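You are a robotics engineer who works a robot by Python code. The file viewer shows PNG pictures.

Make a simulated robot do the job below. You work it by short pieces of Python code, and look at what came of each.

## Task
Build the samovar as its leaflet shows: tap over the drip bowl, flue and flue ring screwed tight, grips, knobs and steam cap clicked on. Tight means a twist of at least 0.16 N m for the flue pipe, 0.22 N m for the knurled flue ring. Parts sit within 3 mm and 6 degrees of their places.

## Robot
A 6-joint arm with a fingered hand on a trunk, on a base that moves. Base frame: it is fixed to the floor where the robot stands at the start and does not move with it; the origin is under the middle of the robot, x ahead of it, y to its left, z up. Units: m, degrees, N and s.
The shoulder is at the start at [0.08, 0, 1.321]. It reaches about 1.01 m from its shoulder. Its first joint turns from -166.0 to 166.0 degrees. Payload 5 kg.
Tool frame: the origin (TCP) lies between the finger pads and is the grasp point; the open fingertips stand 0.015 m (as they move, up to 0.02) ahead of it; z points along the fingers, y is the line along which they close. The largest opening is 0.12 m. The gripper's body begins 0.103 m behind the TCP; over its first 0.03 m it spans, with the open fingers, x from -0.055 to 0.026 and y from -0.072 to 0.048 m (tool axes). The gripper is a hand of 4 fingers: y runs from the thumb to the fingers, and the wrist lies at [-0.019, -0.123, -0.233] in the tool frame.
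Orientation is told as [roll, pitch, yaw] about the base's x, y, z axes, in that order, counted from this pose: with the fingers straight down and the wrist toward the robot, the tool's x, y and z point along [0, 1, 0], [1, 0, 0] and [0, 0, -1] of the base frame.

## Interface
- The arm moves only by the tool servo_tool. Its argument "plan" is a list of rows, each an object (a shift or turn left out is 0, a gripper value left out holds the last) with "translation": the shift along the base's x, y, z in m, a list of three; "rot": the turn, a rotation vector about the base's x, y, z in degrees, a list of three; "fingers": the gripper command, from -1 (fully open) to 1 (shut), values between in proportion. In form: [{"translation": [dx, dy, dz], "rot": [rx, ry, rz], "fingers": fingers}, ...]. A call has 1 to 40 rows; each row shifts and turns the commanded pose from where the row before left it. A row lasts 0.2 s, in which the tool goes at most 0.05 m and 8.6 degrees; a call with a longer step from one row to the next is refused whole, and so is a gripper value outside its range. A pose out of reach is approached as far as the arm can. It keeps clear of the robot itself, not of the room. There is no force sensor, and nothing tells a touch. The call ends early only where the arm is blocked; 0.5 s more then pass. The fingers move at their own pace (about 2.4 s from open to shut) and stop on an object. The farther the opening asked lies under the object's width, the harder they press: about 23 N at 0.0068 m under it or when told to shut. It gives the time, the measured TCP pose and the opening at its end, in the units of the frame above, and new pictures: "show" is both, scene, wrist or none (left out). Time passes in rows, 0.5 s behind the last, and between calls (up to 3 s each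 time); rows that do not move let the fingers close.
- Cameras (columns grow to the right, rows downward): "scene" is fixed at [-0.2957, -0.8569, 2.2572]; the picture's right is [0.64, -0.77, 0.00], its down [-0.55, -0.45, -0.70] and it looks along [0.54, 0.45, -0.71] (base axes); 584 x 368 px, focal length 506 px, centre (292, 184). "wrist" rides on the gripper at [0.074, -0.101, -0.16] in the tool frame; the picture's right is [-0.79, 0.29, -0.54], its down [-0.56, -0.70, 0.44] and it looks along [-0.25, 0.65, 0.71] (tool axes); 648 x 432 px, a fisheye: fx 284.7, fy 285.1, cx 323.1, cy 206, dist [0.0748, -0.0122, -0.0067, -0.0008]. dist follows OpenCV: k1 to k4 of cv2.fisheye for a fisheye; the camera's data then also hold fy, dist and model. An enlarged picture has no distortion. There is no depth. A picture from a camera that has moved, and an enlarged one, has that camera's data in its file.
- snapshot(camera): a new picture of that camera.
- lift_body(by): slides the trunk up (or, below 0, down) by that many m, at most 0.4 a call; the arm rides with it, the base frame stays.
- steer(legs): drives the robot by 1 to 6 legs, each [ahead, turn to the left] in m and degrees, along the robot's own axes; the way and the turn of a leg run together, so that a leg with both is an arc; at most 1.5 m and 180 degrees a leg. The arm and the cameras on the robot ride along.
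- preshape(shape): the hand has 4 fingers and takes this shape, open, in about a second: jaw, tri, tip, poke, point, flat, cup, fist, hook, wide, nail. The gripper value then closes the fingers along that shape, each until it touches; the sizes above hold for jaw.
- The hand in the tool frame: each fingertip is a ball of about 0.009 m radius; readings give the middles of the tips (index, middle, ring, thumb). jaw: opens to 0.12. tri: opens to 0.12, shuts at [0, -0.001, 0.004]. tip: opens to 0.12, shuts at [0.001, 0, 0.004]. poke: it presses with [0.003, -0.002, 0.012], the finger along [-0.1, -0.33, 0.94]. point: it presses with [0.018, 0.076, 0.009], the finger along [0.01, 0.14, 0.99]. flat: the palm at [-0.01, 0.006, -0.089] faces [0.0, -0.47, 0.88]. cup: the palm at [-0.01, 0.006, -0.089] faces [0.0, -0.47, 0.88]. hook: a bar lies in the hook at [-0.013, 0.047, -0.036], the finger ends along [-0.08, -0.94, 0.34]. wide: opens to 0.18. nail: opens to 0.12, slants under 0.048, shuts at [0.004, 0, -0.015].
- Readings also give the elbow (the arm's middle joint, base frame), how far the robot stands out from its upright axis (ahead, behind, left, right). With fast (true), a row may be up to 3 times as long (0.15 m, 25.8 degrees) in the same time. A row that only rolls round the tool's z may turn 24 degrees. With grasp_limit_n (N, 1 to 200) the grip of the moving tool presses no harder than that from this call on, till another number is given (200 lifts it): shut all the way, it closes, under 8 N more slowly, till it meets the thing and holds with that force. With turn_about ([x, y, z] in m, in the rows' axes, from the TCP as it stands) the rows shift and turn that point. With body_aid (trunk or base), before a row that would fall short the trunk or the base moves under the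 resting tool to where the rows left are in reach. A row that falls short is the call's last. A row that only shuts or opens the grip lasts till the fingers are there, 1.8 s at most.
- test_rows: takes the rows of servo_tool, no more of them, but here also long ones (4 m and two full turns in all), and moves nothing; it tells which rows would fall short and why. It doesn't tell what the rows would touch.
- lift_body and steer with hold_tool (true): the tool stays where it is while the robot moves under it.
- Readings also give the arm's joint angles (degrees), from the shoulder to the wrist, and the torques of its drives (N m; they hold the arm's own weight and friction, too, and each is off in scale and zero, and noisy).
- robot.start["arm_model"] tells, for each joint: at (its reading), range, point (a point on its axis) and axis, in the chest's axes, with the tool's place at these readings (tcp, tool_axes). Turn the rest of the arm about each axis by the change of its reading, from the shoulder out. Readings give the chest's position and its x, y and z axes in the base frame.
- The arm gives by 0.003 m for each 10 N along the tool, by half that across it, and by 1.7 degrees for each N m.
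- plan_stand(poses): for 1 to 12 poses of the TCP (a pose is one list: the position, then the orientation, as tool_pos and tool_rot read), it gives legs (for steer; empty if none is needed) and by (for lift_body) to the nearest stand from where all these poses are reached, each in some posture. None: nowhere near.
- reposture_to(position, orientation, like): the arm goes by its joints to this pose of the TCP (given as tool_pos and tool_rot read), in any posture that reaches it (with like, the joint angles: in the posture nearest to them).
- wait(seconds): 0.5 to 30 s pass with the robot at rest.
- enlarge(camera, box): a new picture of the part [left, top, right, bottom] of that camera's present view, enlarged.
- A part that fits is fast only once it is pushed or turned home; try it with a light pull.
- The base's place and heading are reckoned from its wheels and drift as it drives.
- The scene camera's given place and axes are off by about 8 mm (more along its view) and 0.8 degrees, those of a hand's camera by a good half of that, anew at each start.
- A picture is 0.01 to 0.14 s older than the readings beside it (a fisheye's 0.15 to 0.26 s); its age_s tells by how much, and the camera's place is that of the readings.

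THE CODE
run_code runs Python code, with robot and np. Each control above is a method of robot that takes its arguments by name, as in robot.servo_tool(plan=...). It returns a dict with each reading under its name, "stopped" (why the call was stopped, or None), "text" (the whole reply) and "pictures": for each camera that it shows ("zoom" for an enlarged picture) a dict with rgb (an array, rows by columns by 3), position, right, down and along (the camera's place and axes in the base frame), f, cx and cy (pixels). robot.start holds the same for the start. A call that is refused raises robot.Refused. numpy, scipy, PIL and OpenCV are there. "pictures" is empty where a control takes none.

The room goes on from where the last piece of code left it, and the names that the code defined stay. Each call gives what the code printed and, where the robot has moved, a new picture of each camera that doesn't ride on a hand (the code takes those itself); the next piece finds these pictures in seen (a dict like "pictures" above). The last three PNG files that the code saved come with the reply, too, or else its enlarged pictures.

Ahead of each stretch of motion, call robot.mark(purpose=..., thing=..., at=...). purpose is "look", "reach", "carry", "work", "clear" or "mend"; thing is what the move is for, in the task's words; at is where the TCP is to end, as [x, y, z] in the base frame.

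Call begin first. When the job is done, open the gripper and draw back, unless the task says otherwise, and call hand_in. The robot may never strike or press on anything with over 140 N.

Request:
begin()

```text
The code runs in /workdir/runs/start0.
t: 0.0
tool_pos: [0.5122, -0.4985, 1.1145]
tool_rot: [0.0, 0.0, 0.0]
opening: 0.1196
shape: jaw
fingertips: [[0.0079, 0.0683, 0.0039], [-0.0148, 0.069, 0.0052], [-0.0353, 0.0683, 0.0004], [-0.0004, -0.0687, 0.0019]]
joint angles: [59.2, 54.4, 0.0, 85.2, 34.5, -114.1, -37.6]
joint torques: [-0.6, 25.75, -0.49, 8.98, 0.98, 1.28, -0.17]
elbow: [0.2623, -0.3037, 1.1169]
trunk travel left (down, up): [-0.6, 0.24]
robot x, y, heading: [-0.0006, 0.0002, -0.2]
stands out: [0.604, 0.296, 0.338, 0.575]
chest position: [-0.0001, -0.0005, 1.3202]
chest axes: [[1.0, 0.0, -0.0001], [0.0, 1.0, 0.0002], [0.0001, -0.0002, 1.0]]
at 0 s; pictures: scene
```

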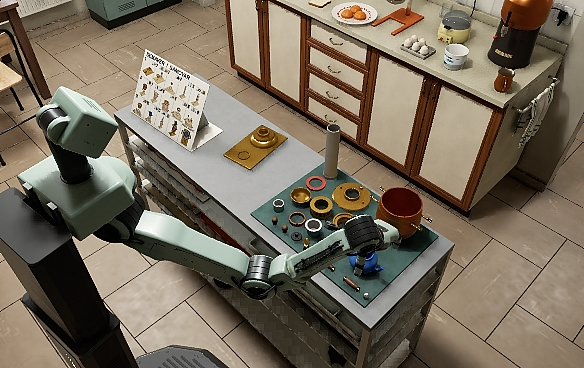

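```python
from PIL import Image
import json
print(robot.start.keys())
print(robot.start['text'])
print(robot.start['arm_model'])
def save(p,name,scale=1):
    im=Image.fromarray(p['rgb'])
    if scale!=1: im=im.resize((int(im.width*scale),int(im.height*scale)),Image.LANCZOS)
    im.save(name)
r=robot.enlarge(camera='scene',box=[120,45,230,155])
print(r['text']); p=r['pictures']['zoom']; print({k:v for k,v in p.items() if k!='rgb'},p['rgb'].shape)
save(p,'leaf.png')
r=robot.enlarge(camera='scene',box=[240,115,450,320]); save(r['pictures']['zoom'],'parts.png')
r=robot.snapshot(camera='wrist'); save(r['pictures']['wrist'],'w.png'); print({k:v for k,v in r['pictures']['wrist'].items() if k!='rgb'})
```

```text
dict_keys(['stopped', 'text', 't', 'tool_pos', 'tool_rot', 'opening', 'shape', 'fingertips', 'joint angles', 'joint torques', 'elbow', 'trunk travel left (down, up)', 'robot x, y, heading', 'stands out', 'chest position', 'chest axes', 'pictures', 'arm_model'])
t: 0.0
tool_pos: [0.5122, -0.4985, 1.1145]
tool_rot: [0.0, 0.0, 0.0]
opening: 0.1196
shape: jaw
fingertips: [[0.0079, 0.0683, 0.0039], [-0.0148, 0.069, 0.0052], [-0.0353, 0.0683, 0.0004], [-0.0004, -0.0687, 0.0019]]
joint angles: [59.2, 54.4, 0.0, 85.2, 34.5, -114.1, -37.6]
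joint torques: [-0.6, 25.75, -0.49, 8.98, 0.98, 1.28, -0.17]
elbow: [0.2623, -0.3037, 1.1169]
trunk travel left (down, up): [-0.6, 0.24]
robot x, y, heading: [-0.0006, 0.0002, -0.2]
stands out: [0.604, 0.296, 0.338, 0.575]
chest position: [-0.0001, -0.0005, 1.3202]
chest axes: [[1.0, 0.0, -0.0001], [0.0, 1.0, 0.0002], [0.0001, -0.0002, 1.0]]
{'at': [59.17, 54.38, 0.0, 85.22, 34.46, -114.12, -37.6], 'range': [[-164.0, 164.0], [-66.0, 124.0], [0.0, 0.0], [2.0, 147.0], [-164.0, 164.0], [-115.0, 115.0], [-172.0, 172.0]], 'point': [[0.0799, 0.0003, 0.1051], [0.0799, 0.0003, 0.0001], [0.1308, -0.085, -0.071], [0.2611, -0.3033, -0.2055], [0.3123, -0.3892, -0.1477], [0.3891, -0.5178, 0.0283], [0.4312, -0.5178, -0.0276]], 'axis': [[0.0001, -0.0002, -1.0], [-0.8587, -0.5125, 0.0], [0.0, 0.0, 0.0], [-0.8587, -0.5125, 0.0], [0.3321, -0.5564, 0.7617], [-0.4871, -0.7926, -0.3666], [0.6015, -0.0001, -0.7989]], 'slides': [False, False, False, False, False, False, False], 'tcp': [0.5119, -0.4984, -0.2047], 'tool_axes': [[-0.0004, 1.0, -0.0005], [1.0, 0.0004, -0.0004], [-0.0004, -0.0005, -1.0]]}
3.35 times; it has an f, cx and cy of its own
{'position': array([-0.2957, -0.8569,  2.2572]), 'right': array([ 0.6352, -0.7724,  0.    ]), 'down': array([-0.5508, -0.453 , -0.701 ]), 'along': array([ 0.5414,  0.4453, -0.7131]), 'f': 1691.2, 'cx': 683.4, 'cy': 465.0, 'age_s': 0.092} (368, 584, 3)
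{'position': array([ 0.4107, -0.4249,  1.2751]), 'right': array([ 0.289 , -0.7887,  0.5427]), 'down': array([-0.7008, -0.5605, -0.4413]), 'along': array([ 0.6522, -0.2528, -0.7146]), 'f': 284.7, 'cx': 323.1, 'cy': 206.0, 'fy': 285.1, 'dist': array([ 0.0748, -0.0122, -0.0067, -0.0008]), 'model': 'fisheye', 'age_s': 0.186}
at 0 s; pictures: leaf.png, parts.png, w.png
```

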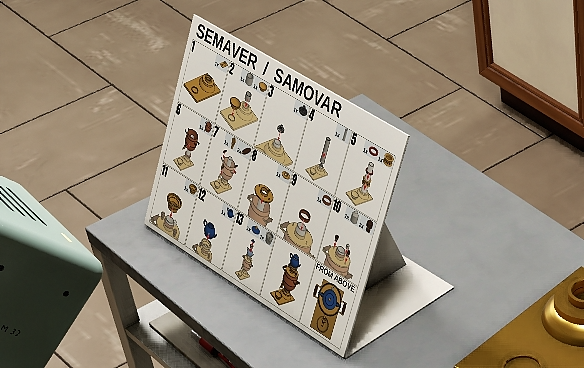

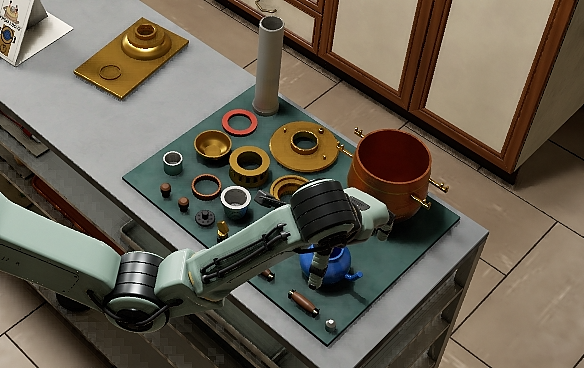

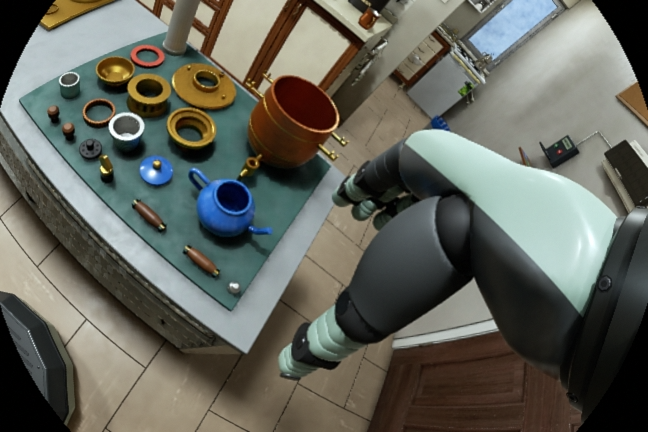

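```python
def zoom(cam,box,name=None,scale=2):
    r=robot.enlarge(camera=cam,box=box); p=r['pictures']['zoom']
    if name: save(p,name,scale)
    return p
p=zoom('scene',[130,47,212,99],'l1.png',2.5)
p=zoom('scene',[130,72,212,124],'l2.png',2.5)
p=zoom('scene',[126,100,208,152],'l3.png',2.5)
print(p['f'])
```

```text
3577.6
at 0 s; pictures: l1.png, l2.png, l3.png
```

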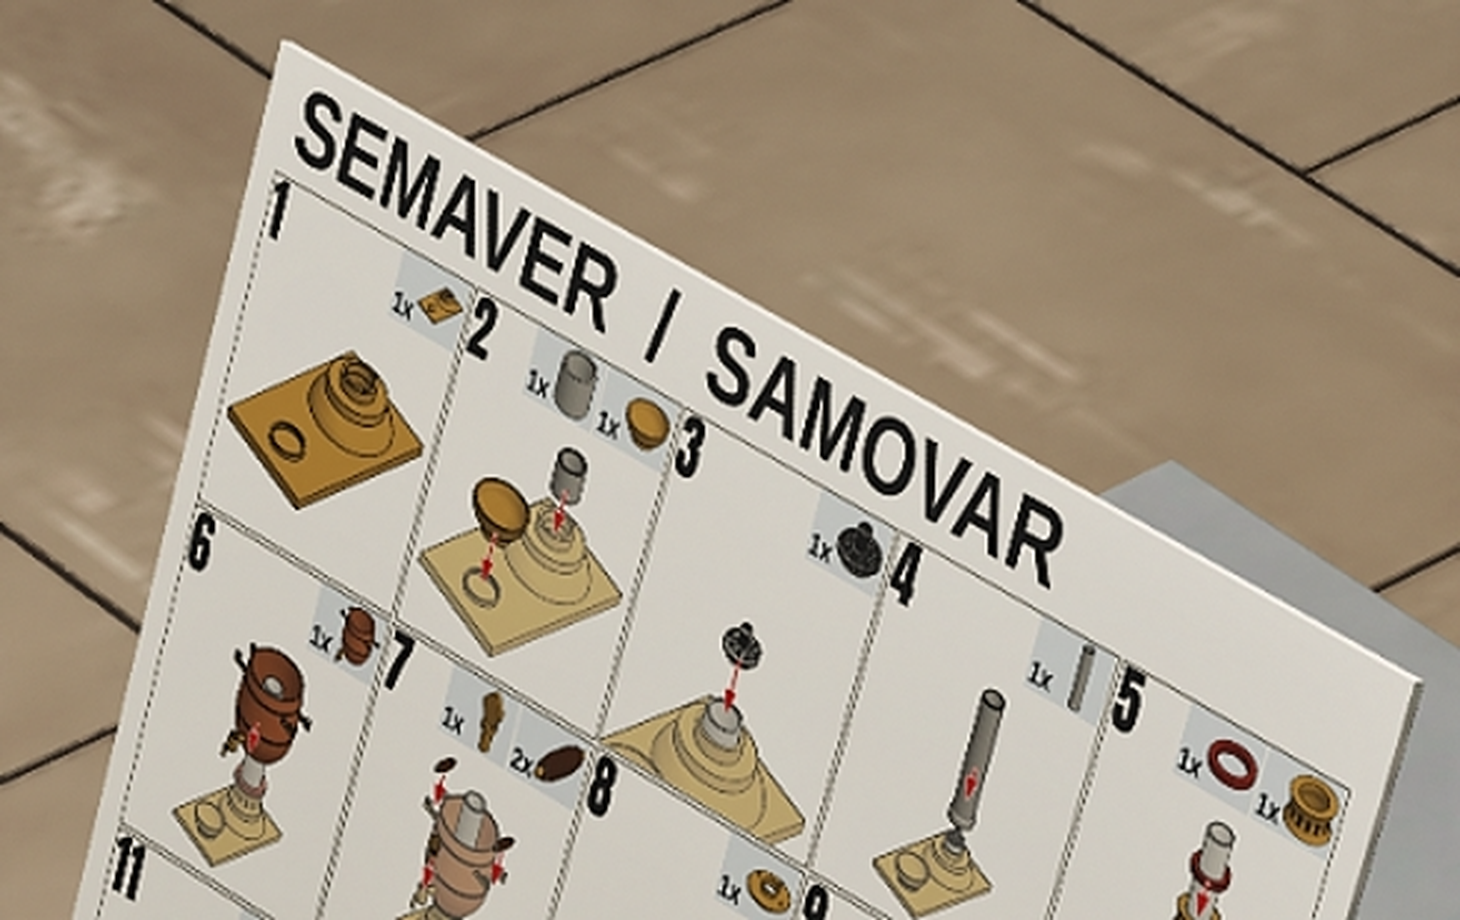

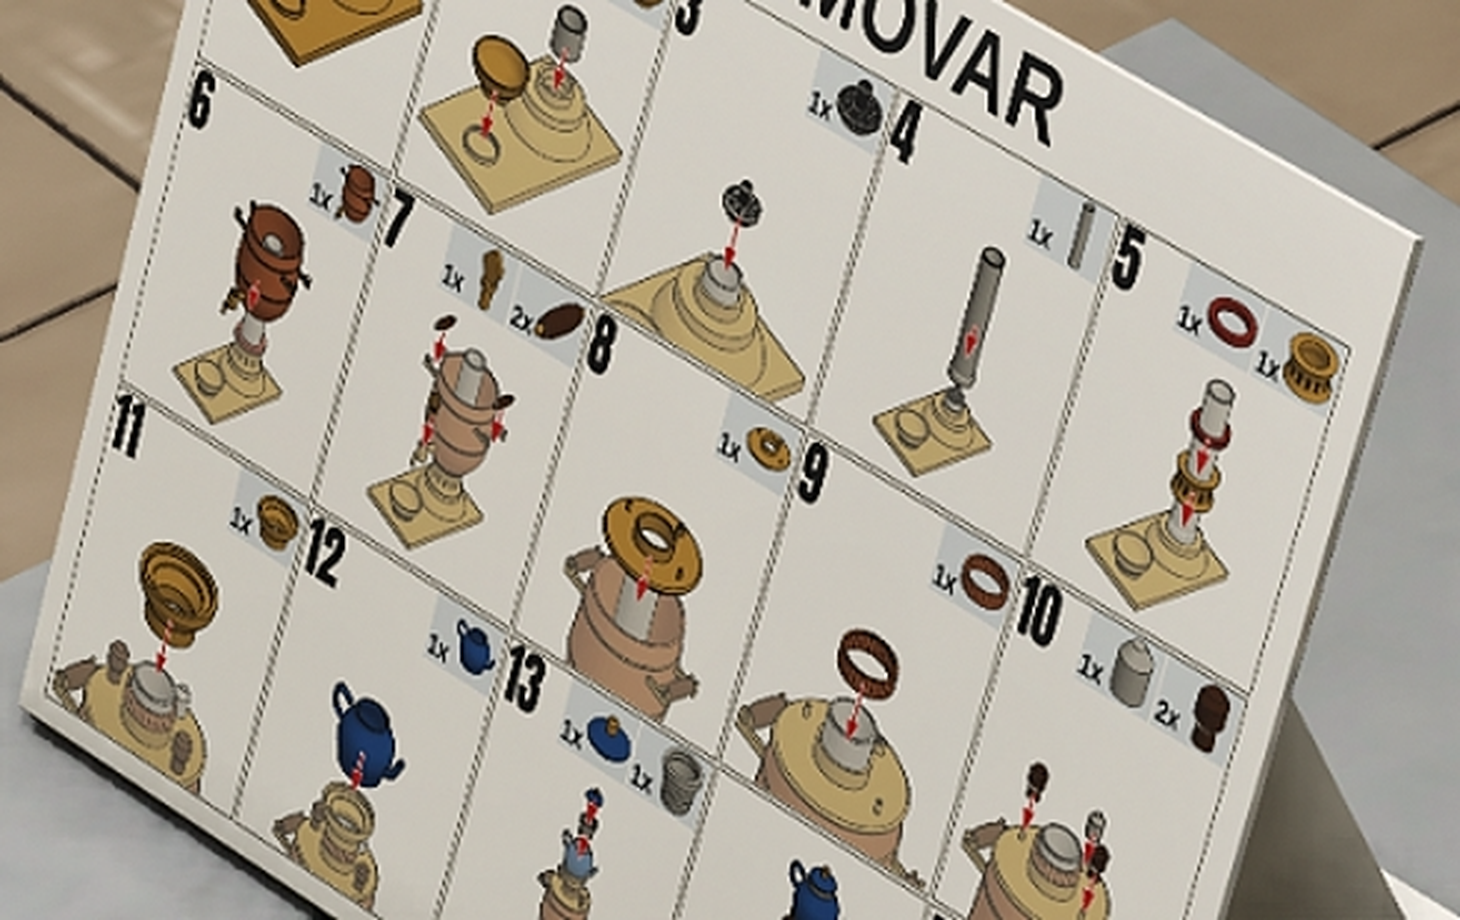

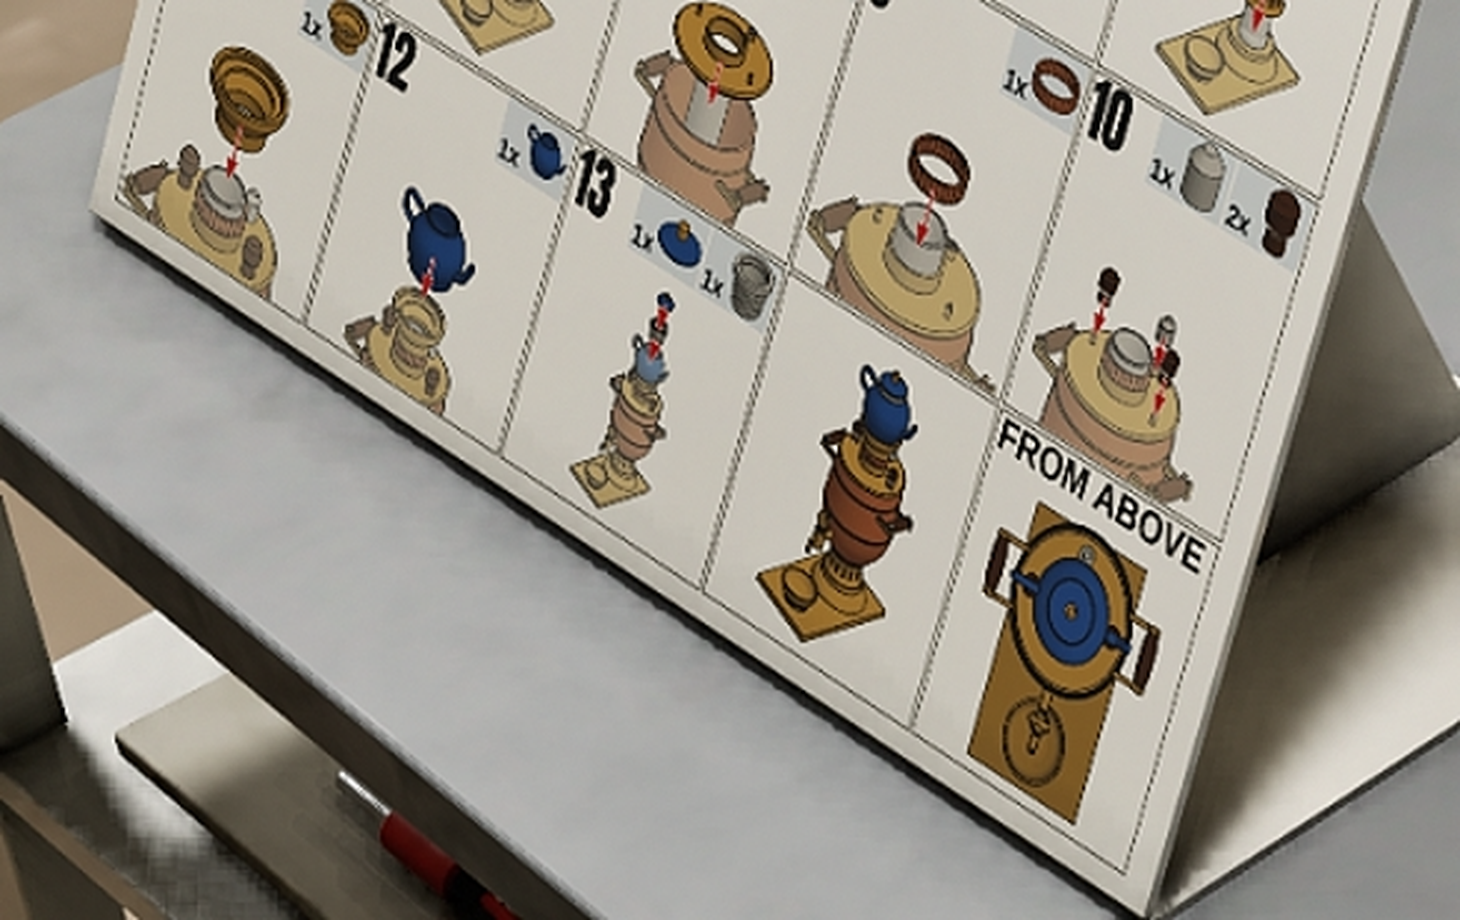

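```python
Z={}
Z['base']=zoom('scene',[212,118,302,175],'a1.png',2.5)
Z['p1']=zoom('scene',[262,170,358,230],'a2.png',2.5)
Z['p2']=zoom('scene',[262,205,358,265],'a3.png',2.5)
```

```text
at 0 s; pictures: a1.png, a2.png, a3.png
```

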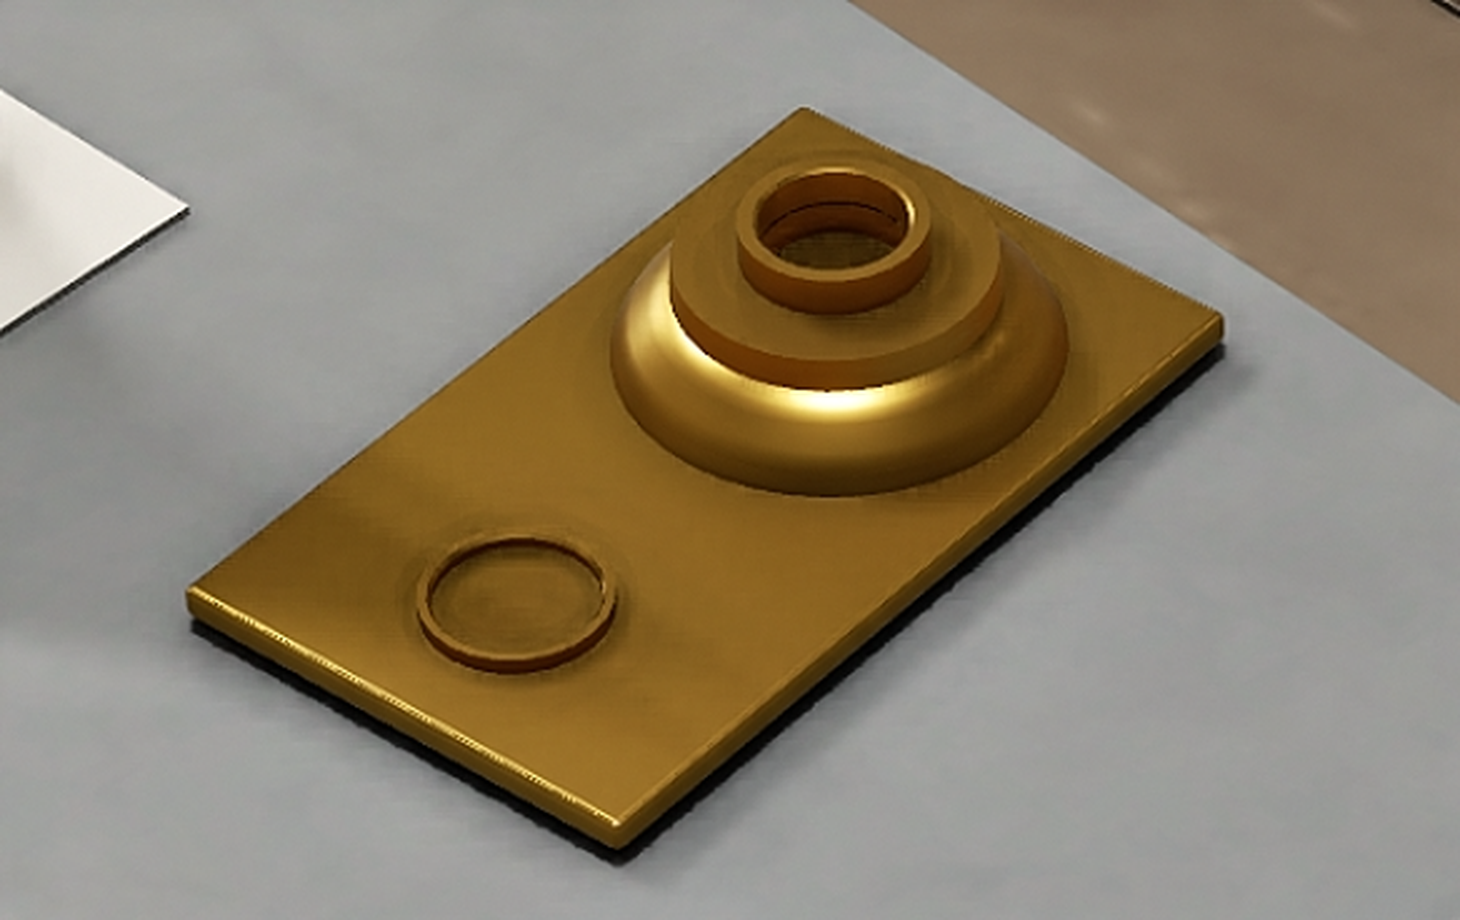

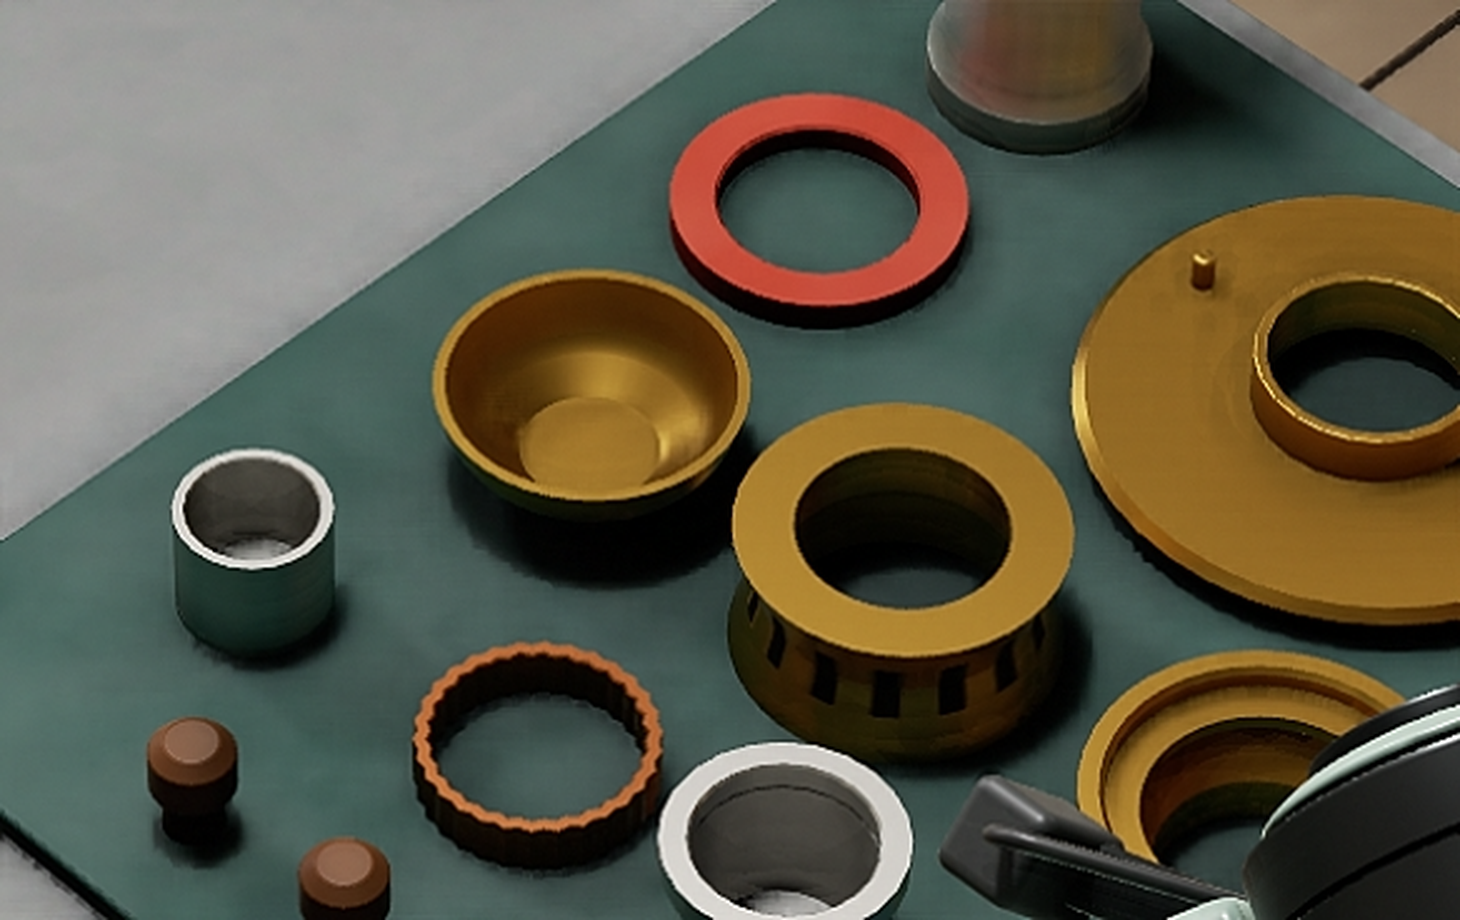

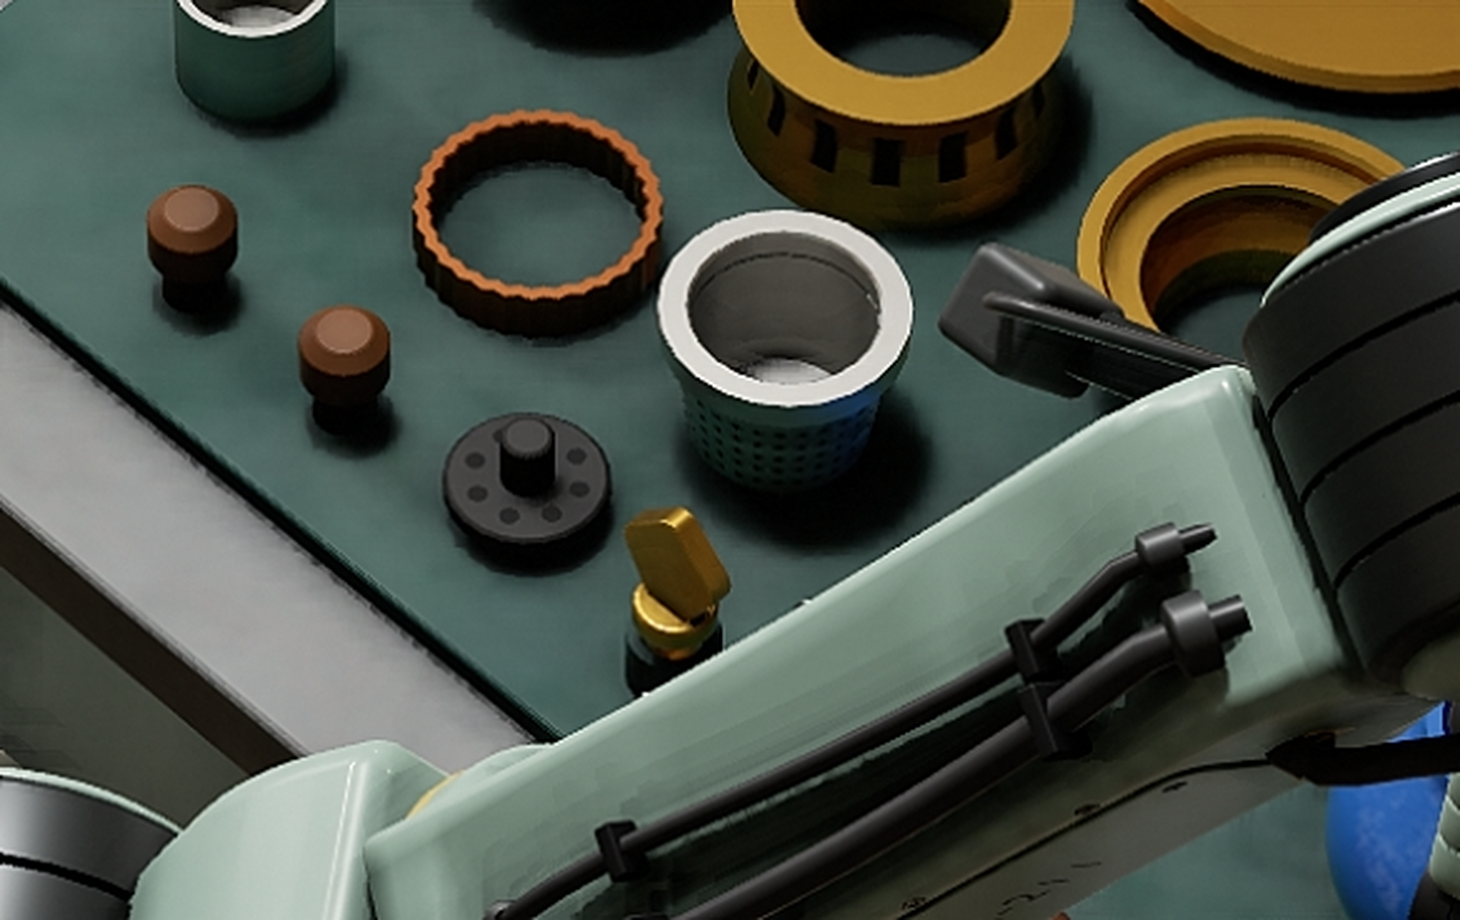

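```python
Z['w1']=zoom('wrist',[30,40,190,150],'a1.png',2)
Z['w2']=zoom('wrist',[50,120,230,240],'a2.png',2)
Z['w3']=zoom('wrist',[150,50,360,190],'a3.png',2)
for k in ['w1','w2','w3']: print({a:b for a,b in Z[k].items() if a!='rgb'},Z[k]['rgb'].shape)
```

```text
{'position': array([ 0.4107, -0.4249,  1.2751]), 'right': array([ 0.289 , -0.7887,  0.5427]), 'down': array([-0.7008, -0.5605, -0.4413]), 'along': array([ 0.6522, -0.2528, -0.7146]), 'f': 506.3, 'cx': 901.8, 'cy': 632.3, 'age_s': 0.186} (648, 648, 3)
{'position': array([ 0.4107, -0.4249,  1.2751]), 'right': array([ 0.289 , -0.7887,  0.5427]), 'down': array([-0.7008, -0.5605, -0.4413]), 'along': array([ 0.6522, -0.2528, -0.7146]), 'f': 640.4, 'cx': 863.8, 'cy': 407.8, 'age_s': 0.186} (648, 648, 3)
{'position': array([ 0.4107, -0.4249,  1.2751]), 'right': array([ 0.289 , -0.7887,  0.5427]), 'down': array([-0.7008, -0.5605, -0.4413]), 'along': array([ 0.6522, -0.2528, -0.7146]), 'f': 731.0, 'cx': 544.3, 'cy': 589.5, 'age_s': 0.186} (648, 648, 3)
at 0 s; pictures: a1.png, a2.png, a3.png
```

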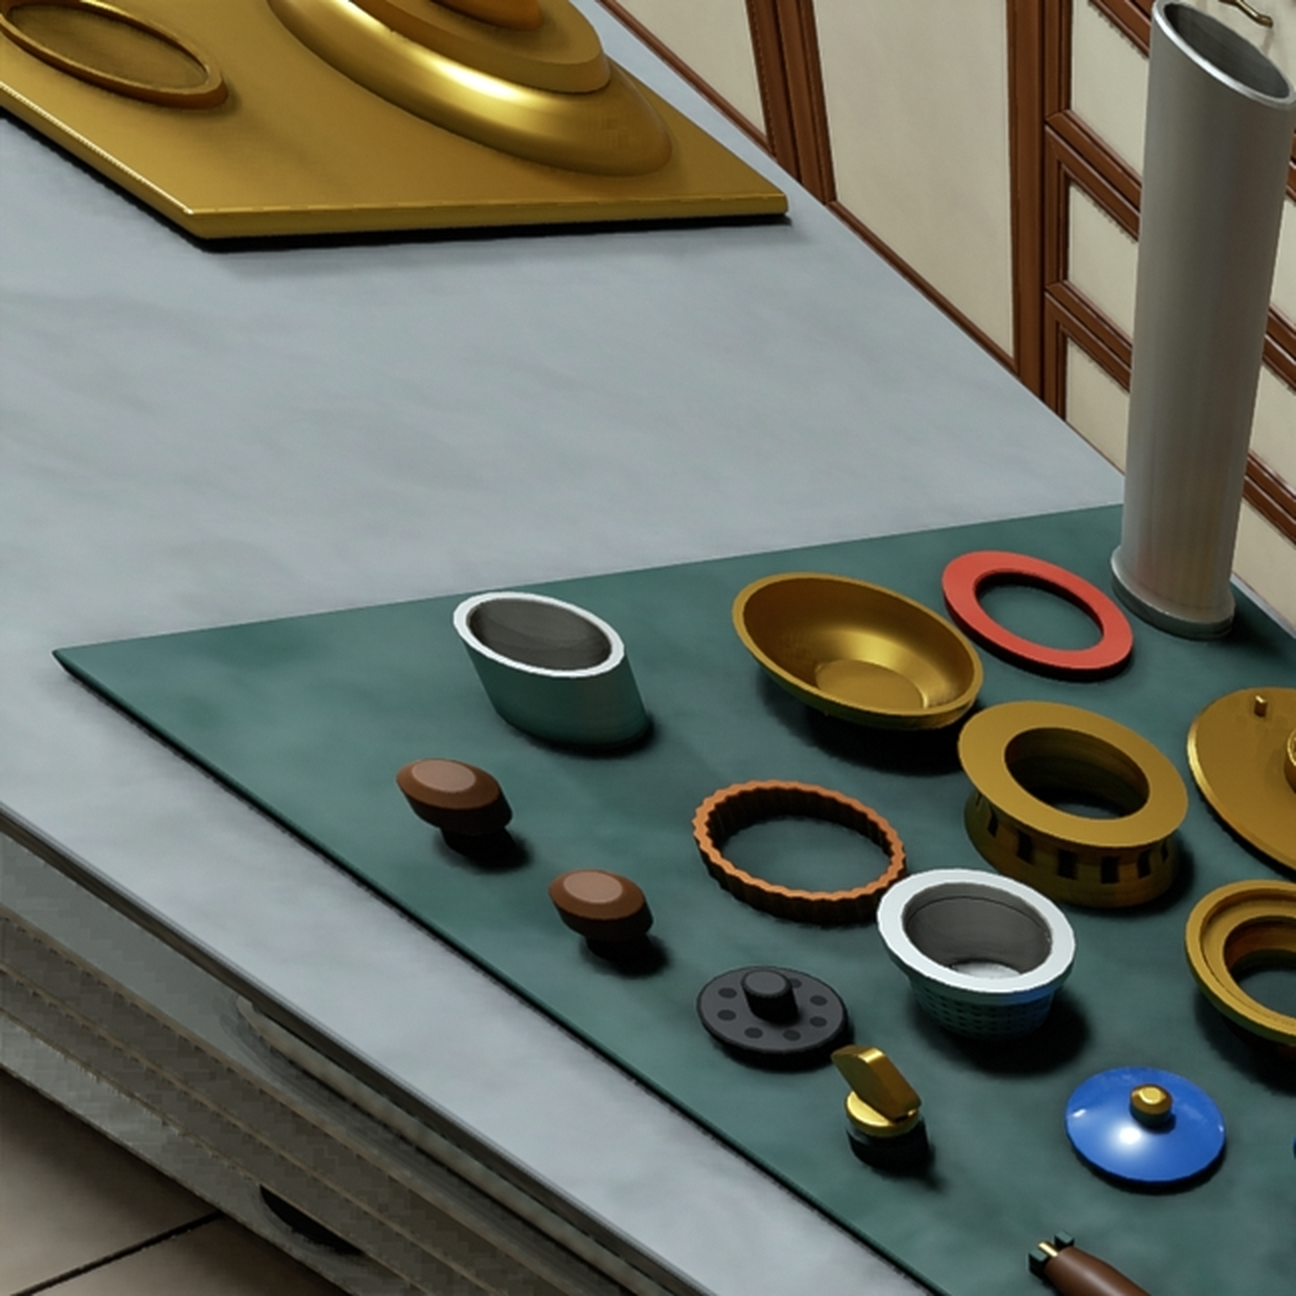

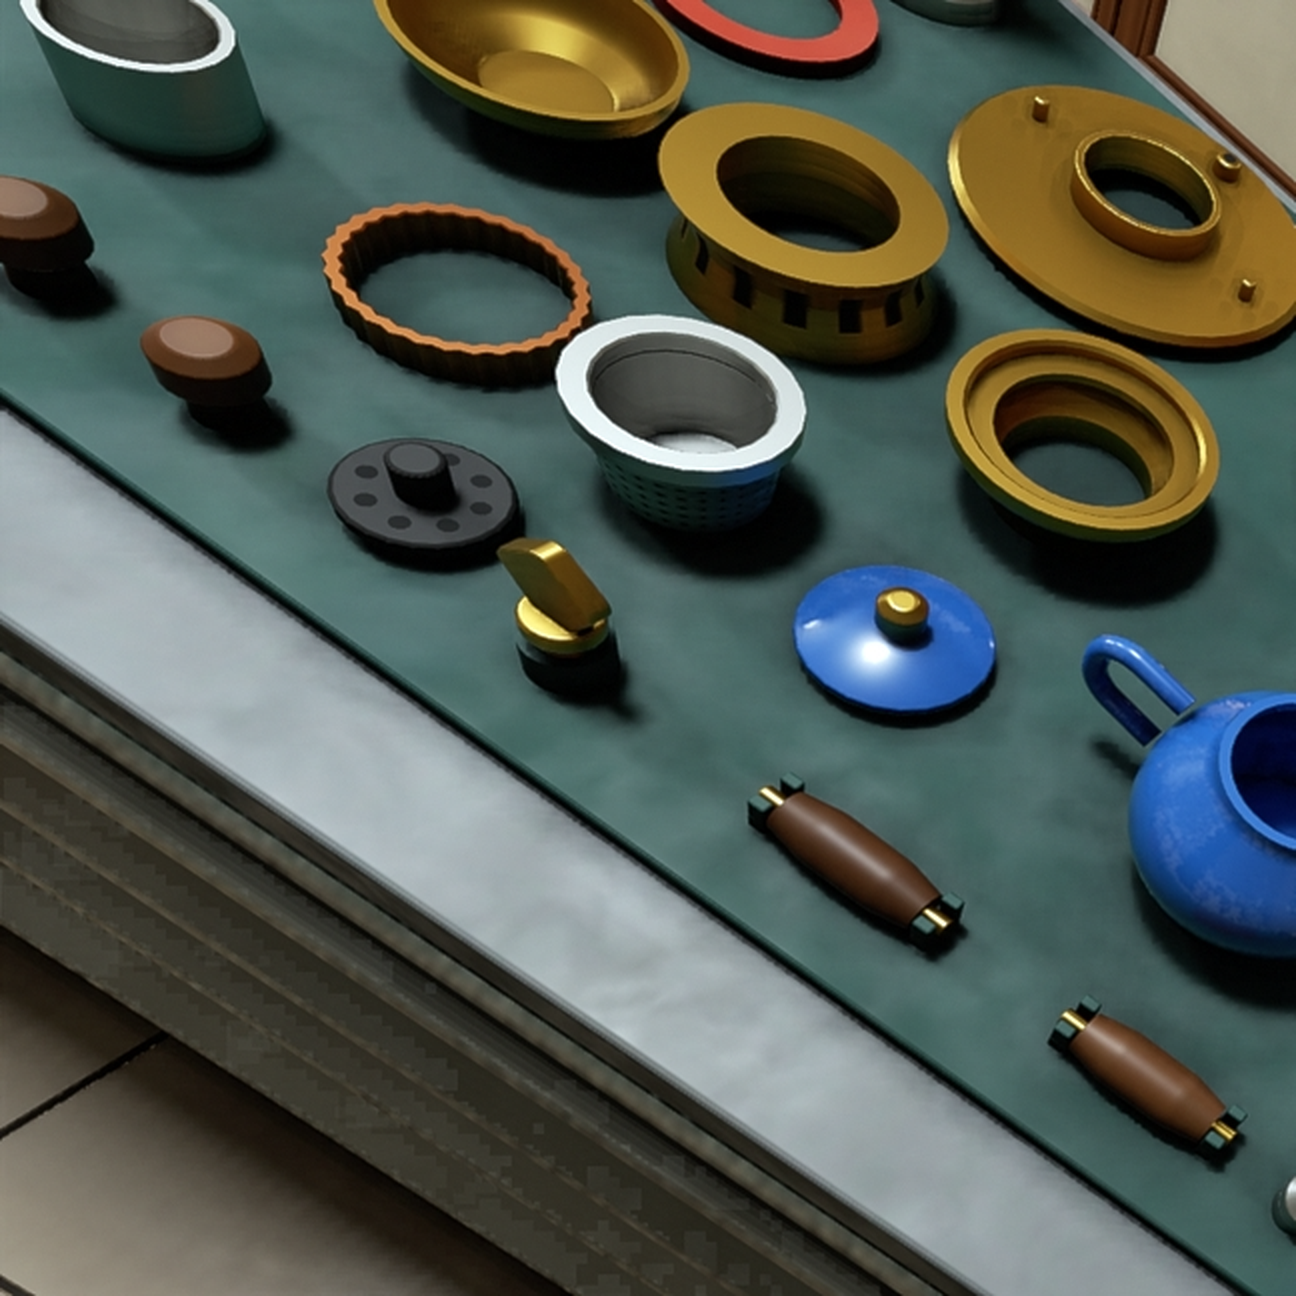

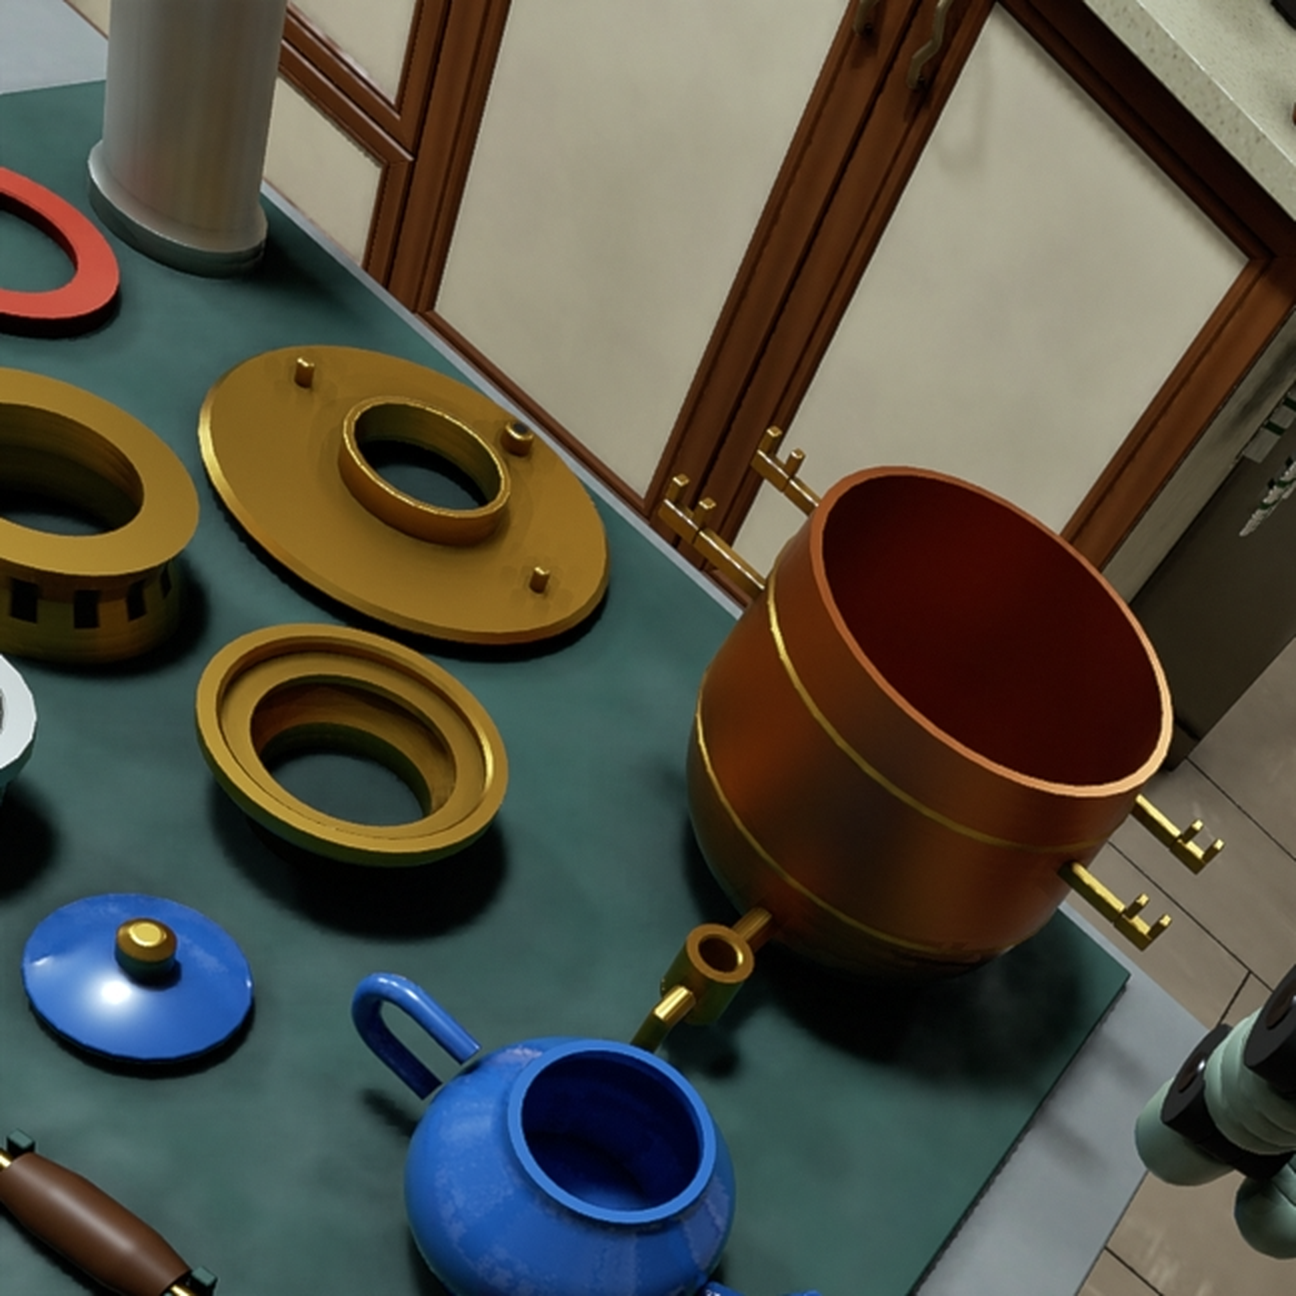

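```python
import cv2, pickle
from scipy.spatial.transform import Rotation as Rot
from scipy.optimize import least_squares
from scipy import ndimage as ndi
from PIL import ImageDraw
np.set_printoptions(precision=4,suppress=True,linewidth=160)
def camR(p):
    R=np.array([p['right'],p['down'],p['along']]).T
    U,_,Vt=np.linalg.svd(R); return U@Vt
def ray0(p,u,v):
    if p.get('model')=='fisheye':
        K=np.array([[p['f'],0,p['cx']],[0,p['fy'],p['cy']],[0,0,1]])
        q=cv2.fisheye.undistortPoints(np.array([[[u,v]]],float),K,np.array(p['dist']))[0,0]
        d=np.array([q[0],q[1],1])
    else: d=np.array([(u-p['cx'])/p['f'],(v-p['cy'])/p['f'],1])
    d=camR(p)@d
    return np.array(p['position']),d/np.linalg.norm(d)
def tri(rays):
    A=np.zeros((3,3));b=np.zeros(3)
    for o,d in rays:
        M=np.eye(3)-np.outer(d,d);A+=M;b+=M@o
    X=np.linalg.solve(A,b)
    return X,[float(np.linalg.norm(np.cross(X-o,d))) for o,d in rays]
pairs={'cup':(('p1',253,509),('w1',540,633)),'knob1':(('p1',192,740),('w1',443,775)),'grate':(('p2',527,436),('w1',766,985)),'gasket':(('p1',819,200),('w1',1036,610)),'neck':(('p1',903,528),('w1',1074,773)),'basecorner':(('base',620,826),('w1',190,214)),'basecorner2':(('base',1222,315),('w1',785,195)),'pin':(('p1',1203,256),('w2',1040,102))}
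for k,(a,b) in pairs.items():
    print(k,*tri([ray0(Z[a[0]],a[1]/2.5,a[2]/2.5),ray0(Z[b[0]],b[1]/2,b[2]/2)]))
help(robot.servo_tool)
print([m for m in dir(robot) if not m.startswith('_')])
```

```text
cup [0.7125 0.0342 0.7943] [0.010069324976901422, 0.010069324976901536]
knob1 [0.6475 0.0041 0.7792] [0.006081737074295672, 0.006081737074295764]
grate [ 0.6782 -0.0793  0.7152] [0.0005109511882474908, 0.0005109511882474229]
gasket [ 0.8638 -0.0447  0.8323] [0.01492124588767931, 0.014921245887679405]
neck [ 0.764  -0.1442  0.8597] [0.013359796360835882, 0.013359796360836132]
basecorner [0.7926 0.2555 0.7877] [0.013651458456723643, 0.013651458456723681]
basecorner2 [1.0272 0.2344 0.815 ] [0.018710102722623502, 0.018710102722623512]
pin [ 0.8346 -0.1793  0.9106] [0.013497894247076798, 0.01349789424707681]
Help on function call in module __main__:

call(**given)

['Refused', 'start']
at 0 s; pictures: none, as the robot has not moved
```

```python
Z['p3']=zoom('scene',[345,180,445,243],'a1.png',2.5)
Z['p4']=zoom('scene',[320,240,440,335],'a2.png',2.5)
Z['w4']=zoom('wrist',[160,160,330,370],'a3.png',2)
```

```text
at 0 s; pictures: a1.png, a2.png, a3.png
```

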